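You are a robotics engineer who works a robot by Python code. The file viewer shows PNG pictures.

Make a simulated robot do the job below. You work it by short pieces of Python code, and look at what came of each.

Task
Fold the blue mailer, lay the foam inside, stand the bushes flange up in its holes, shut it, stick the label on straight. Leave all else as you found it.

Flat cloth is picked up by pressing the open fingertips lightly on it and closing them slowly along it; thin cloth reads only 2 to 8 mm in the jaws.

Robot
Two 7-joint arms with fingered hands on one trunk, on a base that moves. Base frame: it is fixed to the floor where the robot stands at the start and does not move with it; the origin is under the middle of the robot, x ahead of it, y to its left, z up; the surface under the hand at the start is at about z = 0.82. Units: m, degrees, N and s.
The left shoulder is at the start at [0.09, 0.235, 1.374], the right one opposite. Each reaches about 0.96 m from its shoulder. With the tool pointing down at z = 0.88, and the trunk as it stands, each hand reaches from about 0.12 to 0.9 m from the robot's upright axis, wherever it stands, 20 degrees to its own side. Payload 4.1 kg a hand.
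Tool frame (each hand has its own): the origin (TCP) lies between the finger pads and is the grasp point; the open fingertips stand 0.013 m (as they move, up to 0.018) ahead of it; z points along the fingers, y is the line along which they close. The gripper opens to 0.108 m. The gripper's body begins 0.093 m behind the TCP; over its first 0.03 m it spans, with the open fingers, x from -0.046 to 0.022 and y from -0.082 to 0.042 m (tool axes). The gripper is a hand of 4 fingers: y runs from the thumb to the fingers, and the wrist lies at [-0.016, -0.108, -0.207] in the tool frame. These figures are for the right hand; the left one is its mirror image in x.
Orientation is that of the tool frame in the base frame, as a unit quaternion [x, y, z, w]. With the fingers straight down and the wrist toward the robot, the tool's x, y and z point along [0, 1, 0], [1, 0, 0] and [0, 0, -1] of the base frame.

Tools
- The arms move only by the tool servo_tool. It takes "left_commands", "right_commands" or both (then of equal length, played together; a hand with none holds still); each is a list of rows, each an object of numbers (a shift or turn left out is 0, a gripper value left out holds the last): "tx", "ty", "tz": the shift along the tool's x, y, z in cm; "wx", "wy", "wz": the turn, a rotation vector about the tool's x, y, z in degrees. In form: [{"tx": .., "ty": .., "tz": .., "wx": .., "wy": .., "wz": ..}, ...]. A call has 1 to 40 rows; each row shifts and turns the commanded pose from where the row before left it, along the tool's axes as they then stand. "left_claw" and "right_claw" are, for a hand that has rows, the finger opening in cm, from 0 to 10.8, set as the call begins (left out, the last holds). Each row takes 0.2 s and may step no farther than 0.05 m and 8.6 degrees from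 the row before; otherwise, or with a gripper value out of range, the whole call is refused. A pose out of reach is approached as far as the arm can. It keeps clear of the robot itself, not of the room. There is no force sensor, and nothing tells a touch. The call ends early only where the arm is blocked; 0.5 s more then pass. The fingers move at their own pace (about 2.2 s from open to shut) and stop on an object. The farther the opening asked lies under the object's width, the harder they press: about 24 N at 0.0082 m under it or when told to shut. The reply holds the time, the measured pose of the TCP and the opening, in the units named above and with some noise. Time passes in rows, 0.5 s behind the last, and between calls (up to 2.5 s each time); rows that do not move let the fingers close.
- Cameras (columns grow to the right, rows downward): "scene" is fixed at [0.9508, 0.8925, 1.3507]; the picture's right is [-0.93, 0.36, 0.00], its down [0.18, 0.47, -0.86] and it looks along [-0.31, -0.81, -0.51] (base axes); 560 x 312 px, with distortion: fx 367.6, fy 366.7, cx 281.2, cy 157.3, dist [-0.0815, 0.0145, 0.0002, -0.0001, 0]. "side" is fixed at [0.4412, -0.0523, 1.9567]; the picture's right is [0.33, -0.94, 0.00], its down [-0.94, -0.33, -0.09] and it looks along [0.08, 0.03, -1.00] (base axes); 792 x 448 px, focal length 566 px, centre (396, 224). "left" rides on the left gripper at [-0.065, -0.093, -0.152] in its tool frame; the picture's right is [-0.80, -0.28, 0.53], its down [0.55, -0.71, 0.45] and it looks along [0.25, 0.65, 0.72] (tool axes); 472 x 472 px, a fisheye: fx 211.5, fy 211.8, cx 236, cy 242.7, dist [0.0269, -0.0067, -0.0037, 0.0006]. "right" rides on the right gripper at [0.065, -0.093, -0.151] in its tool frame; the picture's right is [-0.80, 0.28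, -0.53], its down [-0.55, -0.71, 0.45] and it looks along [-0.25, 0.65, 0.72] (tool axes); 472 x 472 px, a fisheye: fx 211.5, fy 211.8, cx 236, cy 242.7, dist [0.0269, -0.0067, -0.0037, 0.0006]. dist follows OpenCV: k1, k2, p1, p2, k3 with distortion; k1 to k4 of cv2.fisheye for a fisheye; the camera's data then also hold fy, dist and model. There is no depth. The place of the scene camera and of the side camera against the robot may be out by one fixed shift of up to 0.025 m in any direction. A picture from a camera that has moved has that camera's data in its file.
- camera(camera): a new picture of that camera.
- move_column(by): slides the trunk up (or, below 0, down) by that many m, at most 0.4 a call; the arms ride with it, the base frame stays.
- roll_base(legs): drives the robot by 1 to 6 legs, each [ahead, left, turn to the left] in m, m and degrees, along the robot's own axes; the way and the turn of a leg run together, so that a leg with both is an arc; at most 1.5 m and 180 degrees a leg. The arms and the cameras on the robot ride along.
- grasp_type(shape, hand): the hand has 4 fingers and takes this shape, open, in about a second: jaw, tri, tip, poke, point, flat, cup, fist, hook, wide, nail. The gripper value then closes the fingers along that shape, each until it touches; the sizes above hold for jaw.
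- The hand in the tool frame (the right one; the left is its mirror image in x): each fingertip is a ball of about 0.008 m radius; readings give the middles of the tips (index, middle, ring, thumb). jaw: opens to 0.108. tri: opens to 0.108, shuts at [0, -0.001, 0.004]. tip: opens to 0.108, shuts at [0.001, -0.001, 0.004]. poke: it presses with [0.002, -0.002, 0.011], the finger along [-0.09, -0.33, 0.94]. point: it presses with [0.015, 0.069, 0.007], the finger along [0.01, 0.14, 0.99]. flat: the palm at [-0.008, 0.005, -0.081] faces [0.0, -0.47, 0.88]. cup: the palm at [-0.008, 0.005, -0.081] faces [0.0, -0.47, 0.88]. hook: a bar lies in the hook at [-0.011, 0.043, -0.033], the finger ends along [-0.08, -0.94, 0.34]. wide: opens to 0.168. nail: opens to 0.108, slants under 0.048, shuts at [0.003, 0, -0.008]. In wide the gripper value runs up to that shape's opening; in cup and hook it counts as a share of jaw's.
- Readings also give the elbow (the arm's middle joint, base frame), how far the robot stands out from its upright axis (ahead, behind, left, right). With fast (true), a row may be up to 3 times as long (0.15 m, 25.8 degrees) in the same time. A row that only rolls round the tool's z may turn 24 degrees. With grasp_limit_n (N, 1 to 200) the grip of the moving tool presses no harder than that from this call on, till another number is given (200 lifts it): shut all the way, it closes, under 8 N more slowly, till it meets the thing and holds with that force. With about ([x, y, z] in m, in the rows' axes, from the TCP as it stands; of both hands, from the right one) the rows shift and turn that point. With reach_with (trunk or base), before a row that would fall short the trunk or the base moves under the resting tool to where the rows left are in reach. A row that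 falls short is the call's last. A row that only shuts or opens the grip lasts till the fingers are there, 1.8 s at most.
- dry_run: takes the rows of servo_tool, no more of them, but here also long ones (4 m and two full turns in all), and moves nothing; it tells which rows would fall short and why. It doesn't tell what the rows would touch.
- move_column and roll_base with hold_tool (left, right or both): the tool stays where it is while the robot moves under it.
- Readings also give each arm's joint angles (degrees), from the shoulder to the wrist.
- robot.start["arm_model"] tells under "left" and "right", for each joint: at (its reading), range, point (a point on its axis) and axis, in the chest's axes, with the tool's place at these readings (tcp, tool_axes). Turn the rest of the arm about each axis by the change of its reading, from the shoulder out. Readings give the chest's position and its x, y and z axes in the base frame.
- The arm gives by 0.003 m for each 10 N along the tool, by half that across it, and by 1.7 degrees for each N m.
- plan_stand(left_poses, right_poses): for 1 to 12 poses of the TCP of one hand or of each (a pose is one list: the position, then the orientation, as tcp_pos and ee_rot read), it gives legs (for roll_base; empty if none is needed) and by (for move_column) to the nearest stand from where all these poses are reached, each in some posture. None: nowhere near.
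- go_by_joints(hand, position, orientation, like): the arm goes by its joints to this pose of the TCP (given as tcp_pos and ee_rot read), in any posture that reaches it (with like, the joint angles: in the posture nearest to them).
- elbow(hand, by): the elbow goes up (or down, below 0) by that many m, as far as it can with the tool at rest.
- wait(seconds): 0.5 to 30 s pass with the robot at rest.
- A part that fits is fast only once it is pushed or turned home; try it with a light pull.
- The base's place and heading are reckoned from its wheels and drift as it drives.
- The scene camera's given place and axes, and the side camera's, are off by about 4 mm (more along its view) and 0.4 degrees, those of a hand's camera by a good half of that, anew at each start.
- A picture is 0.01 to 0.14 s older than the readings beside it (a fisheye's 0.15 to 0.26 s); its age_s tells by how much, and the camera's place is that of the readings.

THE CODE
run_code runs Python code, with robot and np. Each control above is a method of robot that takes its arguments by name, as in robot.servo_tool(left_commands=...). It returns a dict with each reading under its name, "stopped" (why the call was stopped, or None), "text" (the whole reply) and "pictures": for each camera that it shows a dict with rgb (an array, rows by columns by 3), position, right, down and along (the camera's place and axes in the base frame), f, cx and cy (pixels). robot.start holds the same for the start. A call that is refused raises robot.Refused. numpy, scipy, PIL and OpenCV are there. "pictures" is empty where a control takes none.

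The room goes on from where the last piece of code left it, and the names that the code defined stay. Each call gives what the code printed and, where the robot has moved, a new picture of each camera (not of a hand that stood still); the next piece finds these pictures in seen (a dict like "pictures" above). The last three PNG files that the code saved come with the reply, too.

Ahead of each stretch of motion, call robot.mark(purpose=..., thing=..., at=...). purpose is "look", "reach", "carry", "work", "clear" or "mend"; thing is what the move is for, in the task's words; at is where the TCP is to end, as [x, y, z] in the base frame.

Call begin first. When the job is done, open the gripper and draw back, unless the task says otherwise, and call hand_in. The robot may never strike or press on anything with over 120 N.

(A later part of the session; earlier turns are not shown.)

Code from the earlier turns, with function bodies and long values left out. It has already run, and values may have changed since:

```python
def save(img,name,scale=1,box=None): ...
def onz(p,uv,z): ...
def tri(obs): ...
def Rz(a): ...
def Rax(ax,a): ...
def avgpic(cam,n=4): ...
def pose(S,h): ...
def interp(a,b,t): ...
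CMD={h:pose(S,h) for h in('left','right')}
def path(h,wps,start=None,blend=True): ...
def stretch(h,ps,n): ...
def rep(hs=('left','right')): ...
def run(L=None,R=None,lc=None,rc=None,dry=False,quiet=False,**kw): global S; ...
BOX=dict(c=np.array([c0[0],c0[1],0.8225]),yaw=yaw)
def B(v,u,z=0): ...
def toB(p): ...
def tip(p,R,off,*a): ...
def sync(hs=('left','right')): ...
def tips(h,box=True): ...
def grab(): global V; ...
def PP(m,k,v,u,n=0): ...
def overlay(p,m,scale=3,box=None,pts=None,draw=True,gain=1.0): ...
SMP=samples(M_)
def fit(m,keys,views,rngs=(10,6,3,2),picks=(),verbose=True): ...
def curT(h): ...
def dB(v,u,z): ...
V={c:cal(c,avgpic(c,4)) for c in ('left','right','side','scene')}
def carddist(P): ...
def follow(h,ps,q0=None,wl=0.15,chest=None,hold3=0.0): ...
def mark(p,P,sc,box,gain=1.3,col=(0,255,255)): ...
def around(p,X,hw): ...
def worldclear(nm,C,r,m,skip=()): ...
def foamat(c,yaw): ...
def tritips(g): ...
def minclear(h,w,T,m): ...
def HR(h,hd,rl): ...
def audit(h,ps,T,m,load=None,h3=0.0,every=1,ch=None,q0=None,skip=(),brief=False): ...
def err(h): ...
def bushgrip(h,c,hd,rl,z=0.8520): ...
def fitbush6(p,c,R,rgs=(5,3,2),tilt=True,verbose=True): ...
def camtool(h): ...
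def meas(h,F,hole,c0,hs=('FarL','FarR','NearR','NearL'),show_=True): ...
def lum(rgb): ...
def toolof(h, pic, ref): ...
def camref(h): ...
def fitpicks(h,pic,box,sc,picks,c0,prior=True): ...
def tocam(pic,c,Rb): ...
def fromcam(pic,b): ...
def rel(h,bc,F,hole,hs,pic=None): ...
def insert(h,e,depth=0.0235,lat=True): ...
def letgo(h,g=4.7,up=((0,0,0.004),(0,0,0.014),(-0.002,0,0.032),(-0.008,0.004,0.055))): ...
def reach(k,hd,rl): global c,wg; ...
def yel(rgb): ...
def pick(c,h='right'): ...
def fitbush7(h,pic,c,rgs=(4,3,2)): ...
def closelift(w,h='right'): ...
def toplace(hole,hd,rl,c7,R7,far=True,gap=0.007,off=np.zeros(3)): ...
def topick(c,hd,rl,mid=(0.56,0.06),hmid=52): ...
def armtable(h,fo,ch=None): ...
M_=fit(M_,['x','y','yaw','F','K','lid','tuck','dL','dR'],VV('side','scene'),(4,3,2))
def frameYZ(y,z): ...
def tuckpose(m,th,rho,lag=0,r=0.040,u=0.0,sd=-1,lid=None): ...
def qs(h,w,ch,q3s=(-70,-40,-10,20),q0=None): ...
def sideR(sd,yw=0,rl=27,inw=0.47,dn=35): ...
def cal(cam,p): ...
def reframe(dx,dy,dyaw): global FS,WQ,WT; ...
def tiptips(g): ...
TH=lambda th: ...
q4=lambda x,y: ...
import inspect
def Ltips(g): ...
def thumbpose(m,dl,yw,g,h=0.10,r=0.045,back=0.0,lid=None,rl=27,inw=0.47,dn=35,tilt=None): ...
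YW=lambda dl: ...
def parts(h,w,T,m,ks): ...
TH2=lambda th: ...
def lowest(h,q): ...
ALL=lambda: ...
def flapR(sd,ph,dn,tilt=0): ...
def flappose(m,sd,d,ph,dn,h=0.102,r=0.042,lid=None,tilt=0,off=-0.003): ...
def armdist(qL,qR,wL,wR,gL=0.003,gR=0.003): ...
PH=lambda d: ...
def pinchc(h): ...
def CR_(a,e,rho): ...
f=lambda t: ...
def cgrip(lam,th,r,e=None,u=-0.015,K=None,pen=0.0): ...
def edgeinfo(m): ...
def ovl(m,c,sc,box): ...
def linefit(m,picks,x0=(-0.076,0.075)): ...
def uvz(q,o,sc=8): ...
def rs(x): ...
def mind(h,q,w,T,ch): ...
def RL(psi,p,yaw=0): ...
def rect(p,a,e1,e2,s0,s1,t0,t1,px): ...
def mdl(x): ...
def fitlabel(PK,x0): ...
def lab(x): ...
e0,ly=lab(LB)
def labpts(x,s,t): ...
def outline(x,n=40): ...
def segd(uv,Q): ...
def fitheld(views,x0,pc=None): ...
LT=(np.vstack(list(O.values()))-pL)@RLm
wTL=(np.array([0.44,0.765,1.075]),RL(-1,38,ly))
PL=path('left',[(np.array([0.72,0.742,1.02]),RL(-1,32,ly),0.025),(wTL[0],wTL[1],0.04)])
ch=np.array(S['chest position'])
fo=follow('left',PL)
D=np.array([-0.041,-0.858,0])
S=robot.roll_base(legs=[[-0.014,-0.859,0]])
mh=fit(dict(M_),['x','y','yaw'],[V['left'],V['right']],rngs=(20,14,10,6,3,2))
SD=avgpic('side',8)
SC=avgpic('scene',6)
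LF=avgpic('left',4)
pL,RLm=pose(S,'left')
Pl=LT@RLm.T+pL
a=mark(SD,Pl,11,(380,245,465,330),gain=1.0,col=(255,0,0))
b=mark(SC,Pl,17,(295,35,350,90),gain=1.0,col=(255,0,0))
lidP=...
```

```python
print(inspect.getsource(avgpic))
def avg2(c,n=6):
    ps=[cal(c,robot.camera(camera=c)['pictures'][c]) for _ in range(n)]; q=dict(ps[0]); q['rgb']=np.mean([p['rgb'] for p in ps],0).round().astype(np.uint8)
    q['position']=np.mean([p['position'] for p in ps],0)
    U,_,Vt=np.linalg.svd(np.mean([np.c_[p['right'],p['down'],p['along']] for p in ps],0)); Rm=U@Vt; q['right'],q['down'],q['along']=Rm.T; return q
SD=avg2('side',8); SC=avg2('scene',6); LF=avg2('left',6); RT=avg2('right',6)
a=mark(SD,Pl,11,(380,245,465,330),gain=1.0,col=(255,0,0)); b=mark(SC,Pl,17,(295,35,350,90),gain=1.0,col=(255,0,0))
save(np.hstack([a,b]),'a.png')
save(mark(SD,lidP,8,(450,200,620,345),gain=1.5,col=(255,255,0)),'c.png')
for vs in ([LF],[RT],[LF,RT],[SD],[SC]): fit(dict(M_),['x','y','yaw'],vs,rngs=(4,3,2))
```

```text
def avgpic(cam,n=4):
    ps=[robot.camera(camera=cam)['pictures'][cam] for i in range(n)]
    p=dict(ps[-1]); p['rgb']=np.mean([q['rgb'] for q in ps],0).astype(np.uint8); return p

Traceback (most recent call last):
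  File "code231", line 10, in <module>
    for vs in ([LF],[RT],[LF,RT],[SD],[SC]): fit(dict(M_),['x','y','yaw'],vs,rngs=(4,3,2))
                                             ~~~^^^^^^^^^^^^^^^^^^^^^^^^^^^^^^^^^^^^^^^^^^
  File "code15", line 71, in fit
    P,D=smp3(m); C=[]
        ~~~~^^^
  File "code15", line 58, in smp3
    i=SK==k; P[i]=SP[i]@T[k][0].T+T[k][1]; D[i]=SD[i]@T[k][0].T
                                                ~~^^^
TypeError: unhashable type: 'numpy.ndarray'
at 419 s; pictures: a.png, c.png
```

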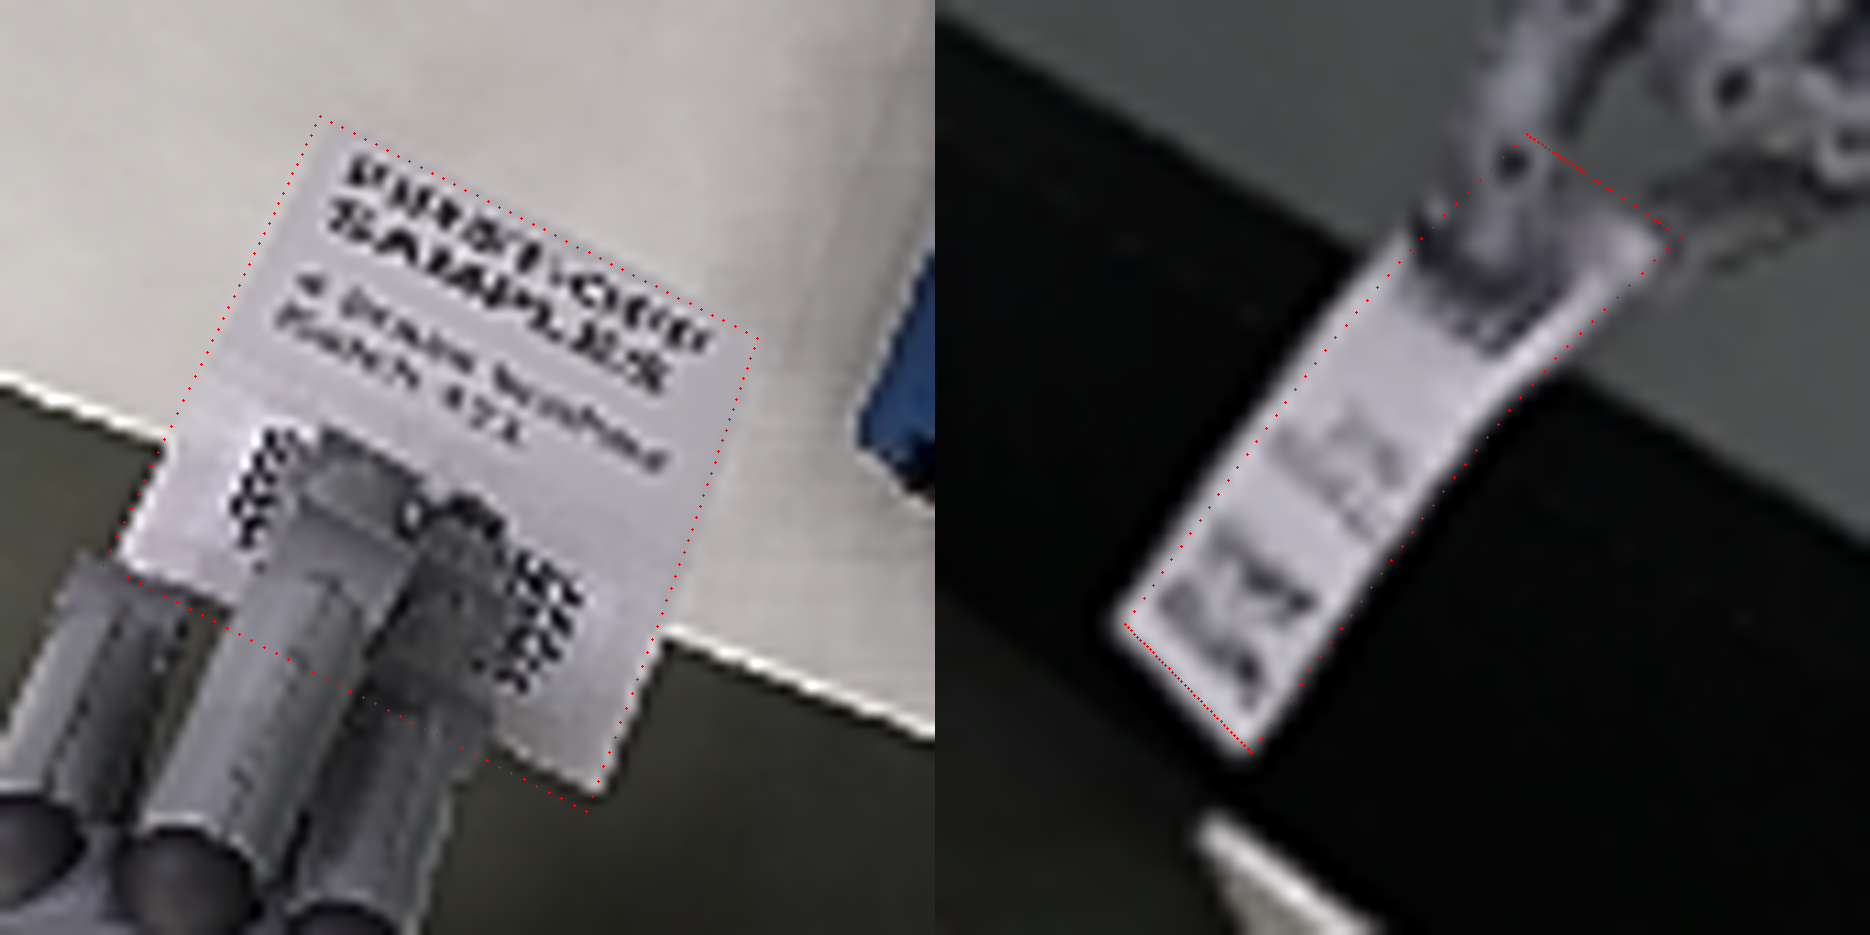

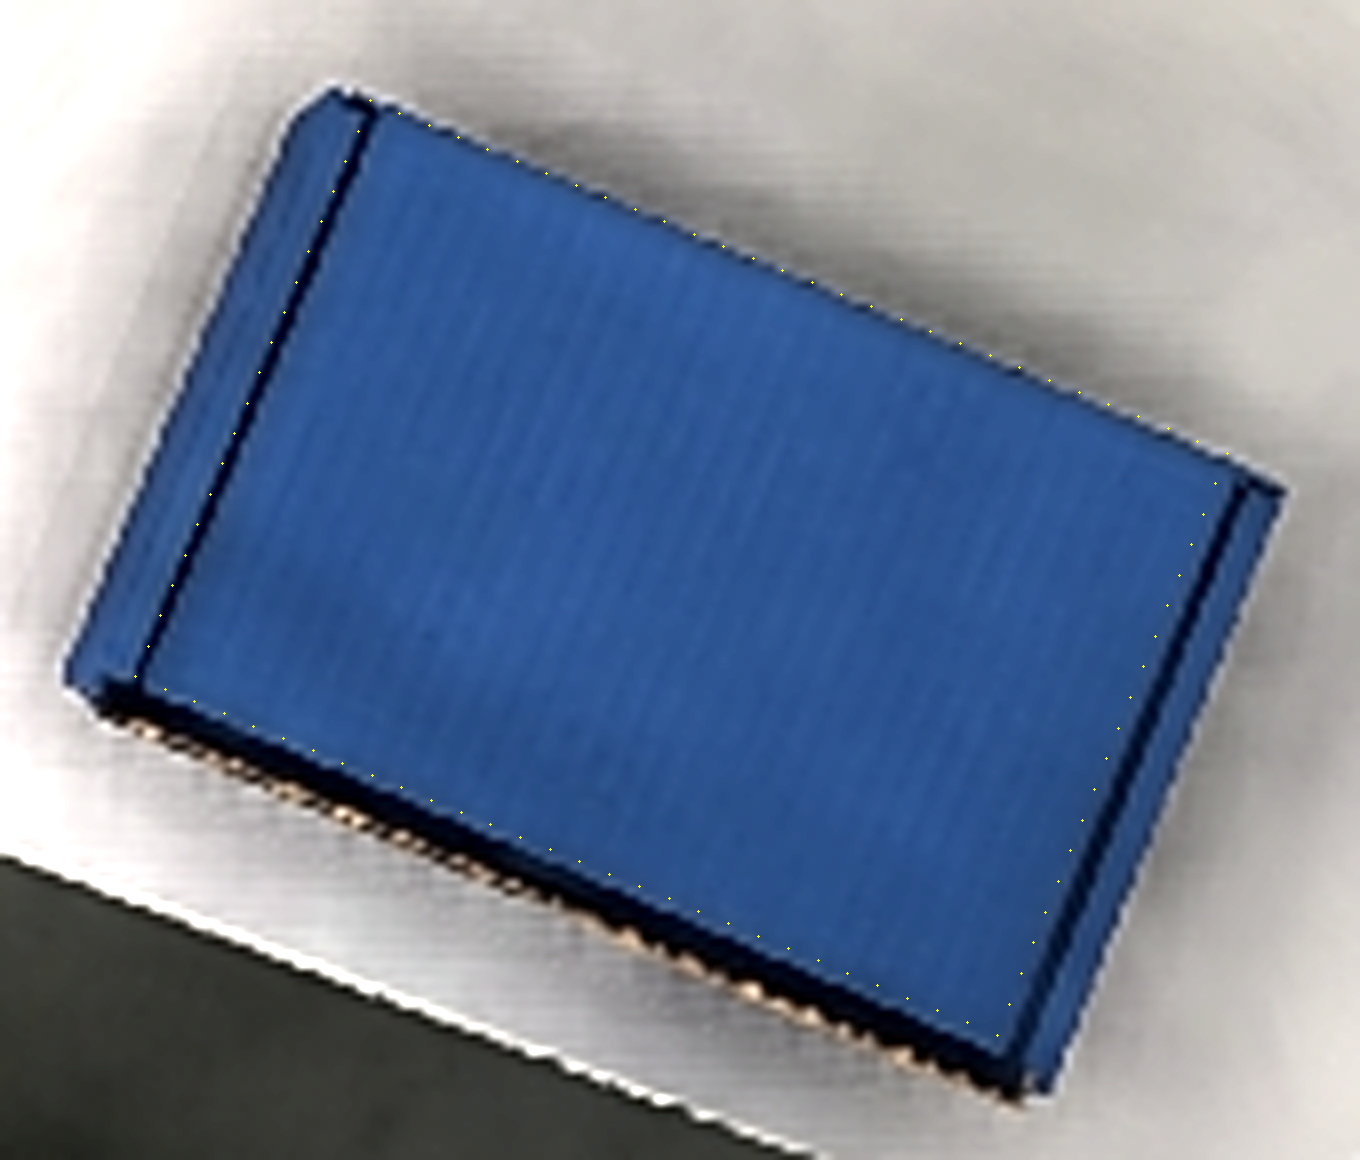

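```python
SIDEp,SCENEp,LEFTp,RIGHTp=SD,SC,LF,RT
SD=np.array([s[2] for s in SMP])
for vs in ([LEFTp],[RIGHTp],[LEFTp,RIGHTp],[SIDEp],[SCENEp]): fit(dict(M_),['x','y','yaw'],vs,rngs=(4,3,2))
zl=lambda v:0.8225+0.0705-0.035*(0.078-v)   # lid top height
def lidxy(p,uv):
    P=onz(p,np.array(uv,float),0.891); P=onz(p,np.array(uv,float),zl(toB(P)[0])); return toB(P)[:2]
cs=[lidxy(SIDEp,uvz(q,(450,200),8)) for q in ((378,105),(1238,463),(1003,1051),(145,682))]; print(np.round(cs,4),np.round(np.mean(cs,0),4))
print('yaw of lid edges rel. BOX',[round(np.degrees(np.arctan2(*(cs[i]-cs[j])[::-1]))-o,2) for i,j,o in ((0,3,0),(1,2,0),(0,1,90),(3,2,90))])
vs=[(SIDEp,[(k,uvz(v,(380,245),11)) for k,v in (('fl',(335,124)),('fr',(762,332)),('nr',(603,797)),('nl',(117,556)),('l',(163,445)),('r',(665,640)))]),
    (SCENEp,[(k,uvz(np.array(v)-[935,0],(295,35),17)) for k,v in (('fr',(1110,622)),('fl',(1242,762)),('nl',(1662,240)),('r',(1260,400)),('r',(1400,240)),('l',(1480,425)),('l',(1360,600)))])]
vl=(LEFTp,[(k,uvz(v,(200,235),9)) for k,v in (('nr',(590,170)),('fr',(1060,645)),('fl',(575,875)),('n',(350,305)),('r',(775,335)),('r',(975,540)),('l',(250,675)),('l',(455,815)))])
pc=pinchc('left'); x0=np.r_[pc+[-0.016,0,0.012],-8,0,43,10]
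for LLEN,LWID in ((0.115,0.0762),(0.113,0.075)):
    Xa=fitheld(vs,x0); Xb=fitheld([vl],x0,pc); Xc=fitheld(vs+[vl],x0,pc)
print(pc)
```

```text
{'x': 0.5196, 'y': -0.3328, 'yaw': -4.2} n [172] med 0.53
{'x': 0.5165, 'y': -0.3337, 'yaw': -5.4} n [212] med 0.46
{'x': 0.517, 'y': -0.3325, 'yaw': -5.2} n [167, 207] med 0.5
{'x': 0.5178, 'y': -0.334, 'yaw': -5.4} n [271] med 0.41
{'x': 0.518, 'y': -0.3377, 'yaw': -5.2} n [298] med 0.46
[[ 0.0788  0.1078]
 [ 0.0778 -0.1132]
 [-0.0728 -0.1127]
 [-0.0702  0.1074]] [ 0.0034 -0.0027]
yaw of lid edges rel. BOX [np.float64(0.16), np.float64(-0.19), np.float64(-0.26), np.float64(-0.68)]
[0.3953, -0.1214, 1.0869, -8.4434, -0.7631, 41.078, 15.7404] 0.7
[0.394, -0.1194, 1.0869, -10.3467, 0.9562, 42.5429, 11.7681] 0.93
[0.3946, -0.1201, 1.0867, -9.5374, 0.4371, 42.2936, 12.5512] 1.47
[0.3954, -0.1215, 1.0857, -8.2812, -0.812, 40.3734, 15.9315] 0.93
[0.3936, -0.12, 1.0868, -10.1353, 0.7176, 43.0361, 11.7315] 0.88
[0.3953, -0.1204, 1.0863, -9.1751, 0.086, 43.3166, 11.3606] 1.36
[ 0.41065 -0.1196   1.0706 ]
at 419 s; pictures: none, as the robot has not moved
```

```python
LLEN,LWID=0.114,0.0757
XH=np.array([0.3950,-0.1205,1.0866,-8.6,-0.2,42.3,13.0])
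pL,RLm=CMD['left']
Oh=outline(XH); LT=(np.vstack(list(Oh.values()))-pL)@RLm; farT=(labpts(XH,[LLEN],[0])[0]-pL)@RLm; pcT=(pinchc('left')-pose(S,'left')[0])@pose(S,'left')[1]
LYAW=-5.25; VT,UT=0.0015,-0.0210
Rlab=Rz(XH[3])@Rax([1,0,0],XH[4])
RPl=Rz(LYAW)@Rax([0,1,0],-6)@Rlab.T@RLm     # label square to the box, 6 deg less steep
farP=B(VT+LLEN/2,UT,0); farP[2]=zl(VT+LLEN/2)
wH=tip(farP+[0,0,0.016],RPl,farT); print(np.round(toB(wH[0]),4),np.round(toB(wH[0]+RPl@pcT),4),np.degrees(np.arcsin(-RPl[2,2])))
# elastica: reach against height with the tip sliding on the lid
def elastica(th0,hgt,L=0.093,g=2.1,n=24):
    from scipy.optimize import minimize
    ds=1/n
    def E(a):
        k=np.diff(np.r_[th0,a])/np.r_[ds/2,[ds]*(n-1)]; z=-np.cumsum(np.sin(a))*ds; zm=z+np.sin(a)*ds/2
        return 0.5*(k**2*np.r_[ds/2,[ds]*(n-1)]).sum()+g*zm.sum()*ds
    s=minimize(E,np.full(n,th0*0.5),constraints=[{'type':'ineq','fun':lambda a:hgt/L-np.cumsum(np.sin(a))*ds}],method='SLSQP',options={'maxiter':300}); a=s.x
    return L*np.cos(a).sum()*ds,L*np.sin(a).sum()*ds,np.degrees(a[-1]),L*np.cumsum(np.cos(a))*ds,hgt-L*np.cumsum(np.sin(a))*ds
for hg_ in (0.09,0.06,0.05,0.04,0.03,0.024,0.02): r=elastica(np.radians(36.3),hg_); print(hg_,np.round(r[:3],4),np.round(r[4][3::4]*1e3,1))
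PL=path('left',[(np.array([0.47,-0.27,1.02]),interp(CMD['left'],wH,0.7)[1],0.04),(wH[0]+[0,0.01,0.012],RPl,0.03),(wH[0],RPl,0.012)])
RPr=CR_(0,0,30)
wRh=(B(0.035,-0.125,0.125),RPr)
PR=stretch('right',[wRh],len(PL))
fl=follow('left',PL); fr=follow('right',PR); print(len(PL),fl[-1],max(o[1] for o in fl),max(o[2] for o in fl),fr[-1],max(o[1] for o in fr))
print([round(float(((LT@w[1].T+w[0])[:,2]-0.895).min())*1e3) for w in PL])
print(min(armdist(a[0],b[0],c,d,0.0,0.004)[2] for a,b,c,d in zip(fl,fr,PL,PR)))
wEnd=tip(farP+dB(-0.089,0,0.021),RPl,pcT); wPin=(B(0.043,UT,0.078),RPr)
fl2=follow('left',path('left',[wEnd],start=wH),q0=fl[-1][0]); fr2=follow('right',path('right',[wPin],start=wRh),q0=fr[-1][0])
print(fl2[-1],fr2[-1],armdist(fl2[-1][0],fr2[-1][0],wEnd,wPin,0.0,0.004),parts('left',wEnd,curT('left'),M_,['lid','F']),parts('left',wEnd,tritips(0.008),M_,['lid','F']),mind('left',fl2[-1][0],wEnd,tritips(0),None)[2:])
```

```text
[-0.0084 -0.0175  0.1528] [-0.0058 -0.0174  0.1499] 31.942414333698956
0.09 [ 0.0638  0.0674 49.9305] [80.2 69.3 57.9 46.3 34.4 22.6]
0.06 [ 0.071   0.06   40.2052] [50.5 40.5 30.3 20.1 10.   0. ]
0.05 [ 0.0783  0.05   28.5505] [40.8 31.9 23.3 15.2  7.5  0. ]
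0.04 [ 0.0834  0.04   17.9293] [31.2 23.2 16.2 10.2  4.9  0. ]
0.03 [0.0869 0.03   7.9735] [21.5 14.6  9.1  5.1  2.3  0. ]
0.024 [0.0882 0.024  2.193 ] [15.7  9.4  4.9  2.2  0.7  0. ]
0.02 [0.089 0.02  0.   ] [11.9  6.1  2.5  0.6  0.   0. ]
9 ([-1, 11, -50, 91, -96, -52, 104], 2, 0.0) 7 0.0 ([27, 45, -62, 113, 10, -49, 94], 3, 0.0) 3
[93, 83, 72, 61, 51, 41, 31, 22, 13]
90
([-1, 12, -54, 82, -101, -58, 116], 5, 0.0) ([29, 28, -65, 99, 3, -51, 95], 5, 0.0) ('idxT', 'thb', 19) lid:thbT 10 | F:thbT 8 lid:thbT 7 | F:thbT 4 ('thb', 77)
at 419 s; pictures: none, as the robot has not moved
```

```python
robot.mark(purpose='carry',thing='label',at=np.round(wH[0],3).tolist())
run(L=PL,R=PR)
SIDEp=avg2('side',8); SCENEp=avg2('scene',6); LEFTp=avg2('left',4); RIGHTp=avg2('right',4)
pL,RLm=pose(S,'left'); Pl=LT@RLm.T+pL
tgt=np.array([B(VT+a*LLEN/2,UT+b*LWID/2,zl(VT+a*LLEN/2)-0.8235) for a,b in [(1,t) for t in np.linspace(-1,1,12)]+[(-1,t) for t in np.linspace(-1,1,12)]+[(t,s) for s in(1,-1) for t in np.linspace(-1,1,18)]])
save(mark(SIDEp,np.vstack([Pl]),11,(480,215,600,335),gain=1.0,col=(255,0,0)),'a.png')
bxr=around(RIGHTp,B(0.0,UT,0.1),85); print(bxr); save(mark(RIGHTp,np.vstack([Pl,tgt]),9,bxr,gain=1.2,col=(255,0,0)),'b.png')
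save(np.hstack([mark(LEFTp,np.vstack([Pl,tgt]),6,(200,235,350,385),gain=1.6,col=(255,0,0)),mark(SCENEp,Pl,15,(240,55,300,115),gain=1.0,col=(255,0,0))]),'c.png')
```

```text
left tcp [ 0.5067 -0.3488  0.976 ] err mm [-0.6  0.7 -0.3] deg 0.2 gap 0.0001 q [-3, 10, -48, 92, -98, -50, 105] elbow [ 0.06 -0.07  1.01]
right tcp [ 0.5404 -0.4593  0.9494] err mm [-0.8  1.1  0.9] deg 0.4 gap 0.0035 q [27, 45, -63, 114, 8, -50, 95] elbow [ 0.21 -0.84  1.14]
(43, 211, 213, 381)
at 422 s; pictures: scene, right, left, side, a.png, b.png, c.png
```

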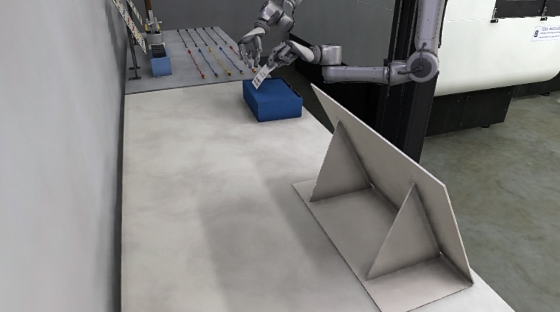

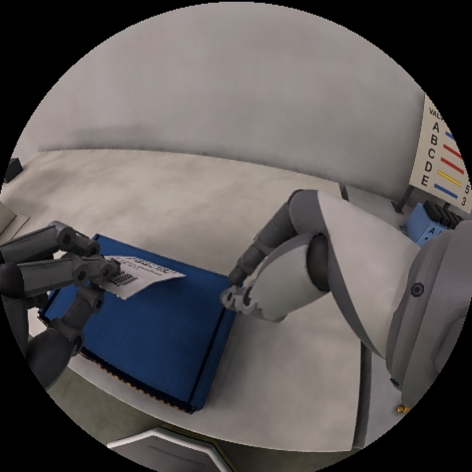

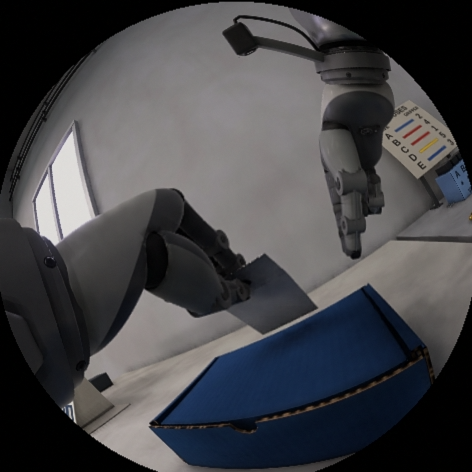

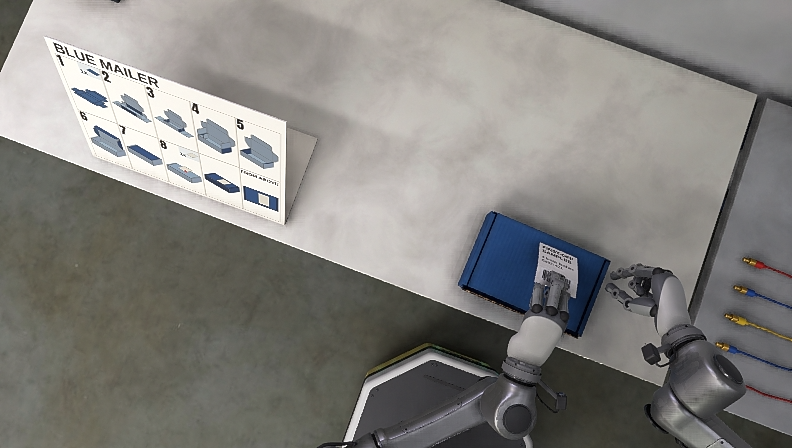

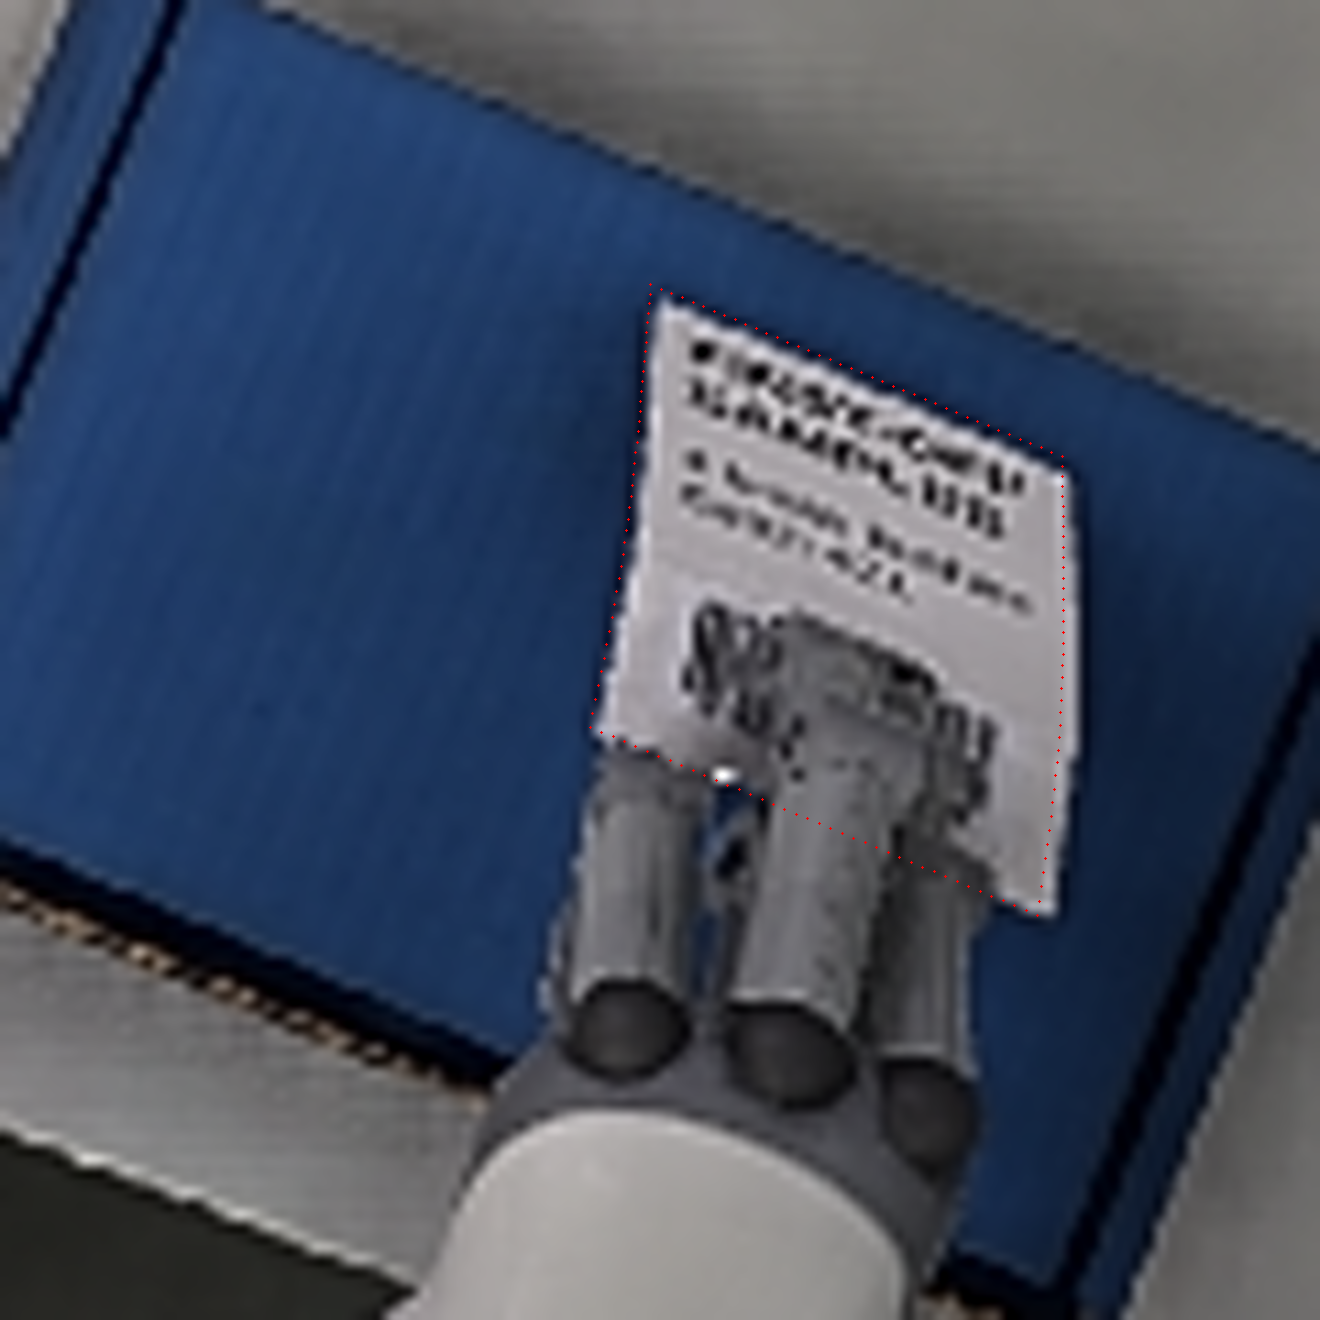

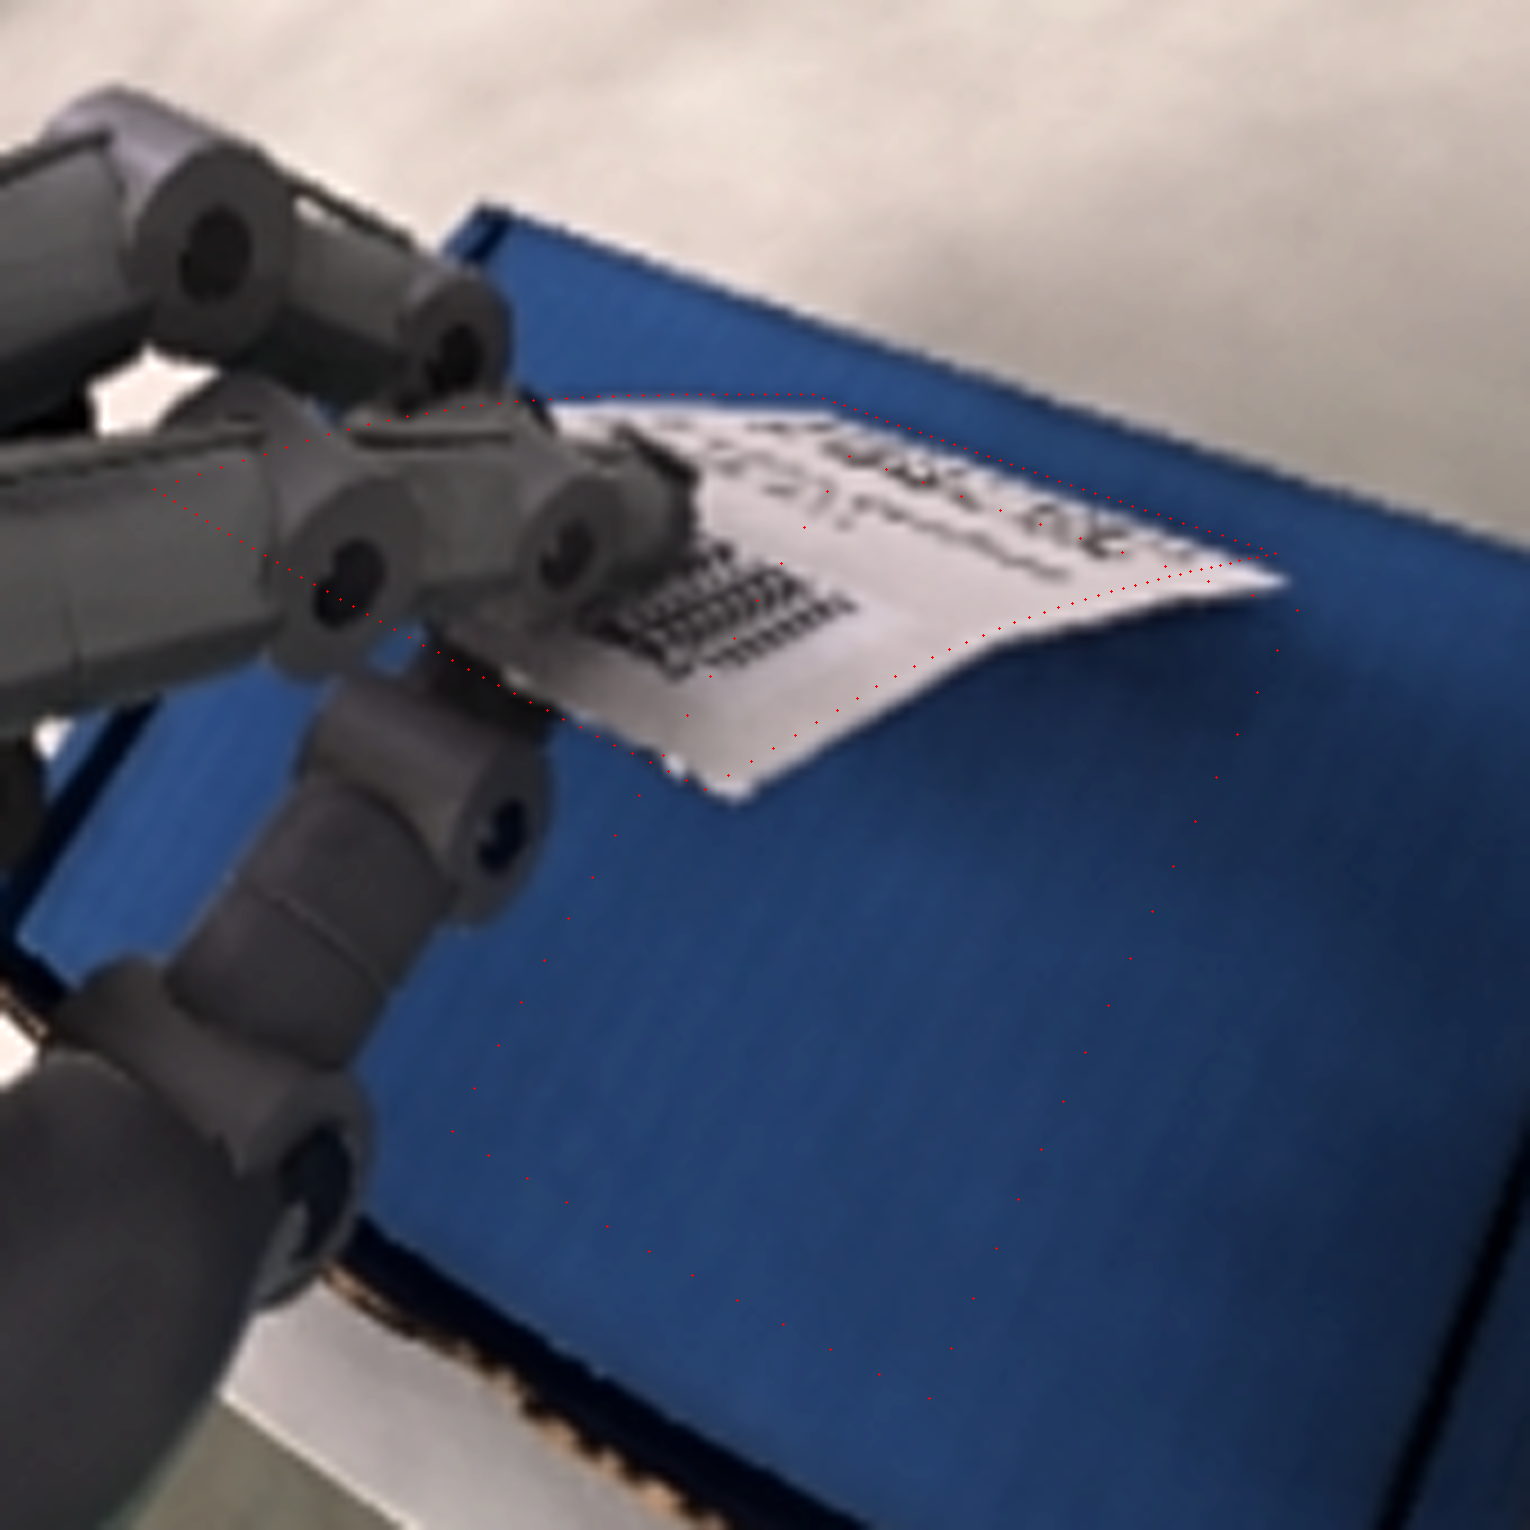

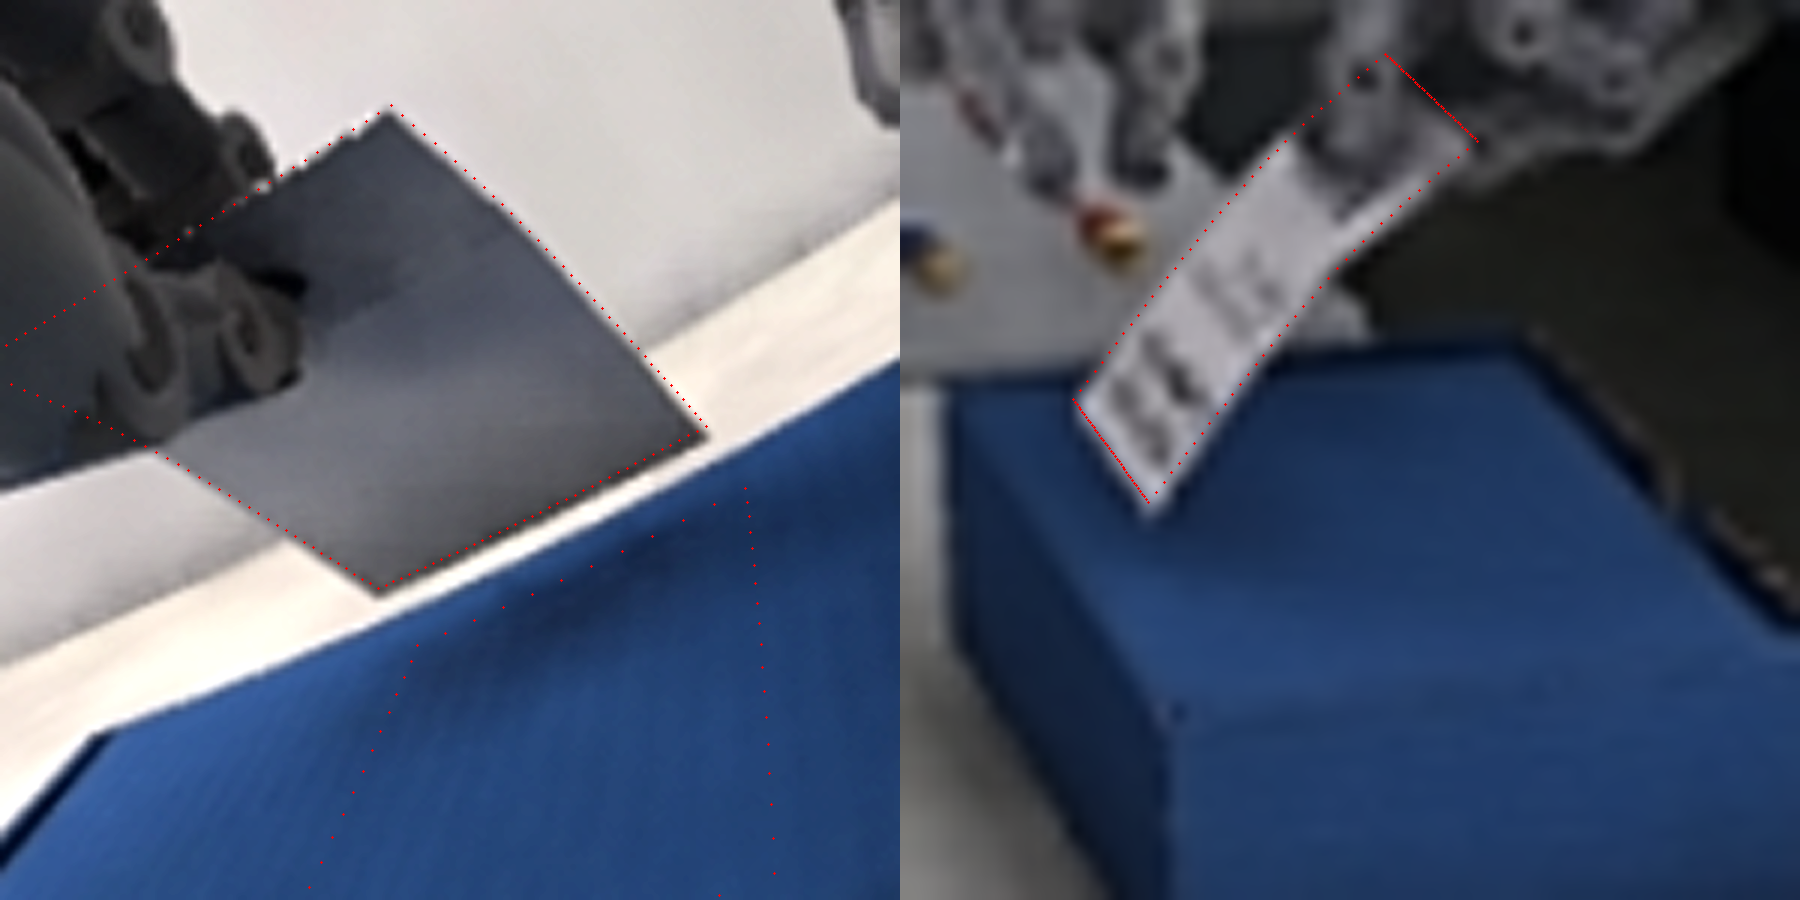

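```python
pS={k:uvz(v,(480,215),11) for k,v in (('fl',(660,297)),('fr',(1072,472)),('nr',(1053,918)),('nl',(600,738)))}
pR={k:uvz(v,(43,211),9) for k,v in (('fl',(828,412)),('fr',(1292,580)),('nr',(738,803)))}
pLf={k:uvz(v,(200,235),6) for k,v in (('fl',(378,600)),('fr',(712,437)),('nr',(390,112)))}
pC={k:uvz(np.array(v)-[900,0],(240,55),15) for k,v in (('fr',(1073,410)),('fl',(1150,520)),('nl',(1478,145)))}
Q={}
for k in('fl','fr','nr','nl'):
    obs=[(p,d[k]) for p,d in((SIDEp,pS),(RIGHTp,pR),(LEFTp,pLf),(SCENEp,pC)) if k in d]; X,e=tri(obs); Q[k]=X; print(k,np.round(toB(X),4),np.round(np.array(e)*1e3,1))
for k in('fl','fr','nr'): print(k,'side+left',np.round(toB(tri([(SIDEp,pS[k]),(LEFTp,pLf[k])])[0]),4),'right+left',np.round(toB(tri([(RIGHTp,pR[k]),(LEFTp,pLf[k])])[0]),4))
for vs in ([LEFTp],[RIGHTp],[SIDEp]): fit(dict(M_),['x','y','yaw','z'] if vs[0] is not SIDEp else ['x','y','yaw'],vs,rngs=(4,3,2))
print(np.round(toB(pinchc('left')),4),zl(0.06)-0.8235)
```

```text
fl [0.0571 0.0163 0.081 ] [1.9 0.8 2.3 1.6]
fr [ 0.0563 -0.0603  0.0814] [1.4 0.8 2.  0.9]
nr [-0.0233 -0.0593  0.1631] [1.2 1.  2.1]
nl [-0.0241  0.0153  0.162 ] [0.1 0.1]
fl side+left [0.0557 0.0162 0.0831] right+left [0.0575 0.0172 0.0813]
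fr side+left [ 0.0553 -0.0599  0.0828] right+left [ 0.0559 -0.0598  0.0817]
nr side+left [-0.0234 -0.0588  0.1637] right+left [-0.0232 -0.0585  0.1625]
{'x': 0.5159, 'y': -0.3341, 'yaw': -5.8, 'z': 0.8238} n [164] med 0.48
{'x': 0.5186, 'y': -0.3369, 'yaw': -5.5, 'z': 0.8184} n [144] med 0.26
{'x': 0.5176, 'y': -0.334, 'yaw': -5.5} n [245] med 0.29
[-0.0065 -0.0168  0.1496] 0.06886999999999999
at 422 s; pictures: none, as the robot has not moved
```

```python
pc0=np.array([-0.0065,0.1496]); fv,fz=0.0585,0.0689
arc=[(0.0632,0.074),(0.0636,0.068),(0.069,0.062),(0.0745,0.055),(0.0793,0.048),(0.083,0.041),(0.0857,0.034),(0.0875,0.028),(0.0884,0.023),(0.0888,0.0195)]
p0,R0=CMD['left']
PL=[(p0+dB(fv-r_-pc0[0],-0.0004,fz+h_-pc0[1]),R0) for r_,h_ in arc]
print(parts('left',PL[-1],curT('left'),M_,['lid','F']),follow('left',PL)[-1])
robot.mark(purpose='carry',thing='label',at=np.round(PL[-1][0],3).tolist())
run(L=PL)
SIDEp=avg2('side',8); LEFTp=avg2('left',4); RIGHTp=avg2('right',4)
VT,UT=0.0015,-0.0224
tgt=np.array([B(VT+a*LLEN/2,UT+b*LWID/2,zl(VT+a*LLEN/2)-0.8235) for a,b in [(1,t) for t in np.linspace(-1,1,12)]+[(-1,t) for t in np.linspace(-1,1,12)]+[(t,s) for s in(1,-1) for t in np.linspace(-1,1,18)]])
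save(mark(SIDEp,tgt,11,(480,215,600,335),gain=1.0,col=(255,0,0)),'a.png')
save(mark(RIGHTp,tgt,9,(43,221,213,391),gain=1.2,col=(255,0,0)),'b.png')
save(mark(LEFTp,tgt,8,(180,220,350,370),gain=2.0,col=(255,0,0)),'c.png'); print(tips('left'))
```

```text
lid:thbT 9 | F:thbT 7 ([-1, 13, -54, 83, -101, -58, 115], 1, 0.0)
left tcp [ 0.4835 -0.3469  0.9148] err mm [-0.1  0.9 -0.3] deg 0.2 gap 0.0001 q [-3, 12, -51, 83, -104, -55, 116] elbow [ 0.06 -0.06  1.  ]
[[-0.0259 -0.0253  0.0924]
 [-0.0263 -0.0076  0.0939]
 [-0.0964  0.0064  0.1258]
 [-0.0334 -0.0175  0.0836]]
at 425 s; pictures: scene, left, side, a.png, b.png, c.png
```

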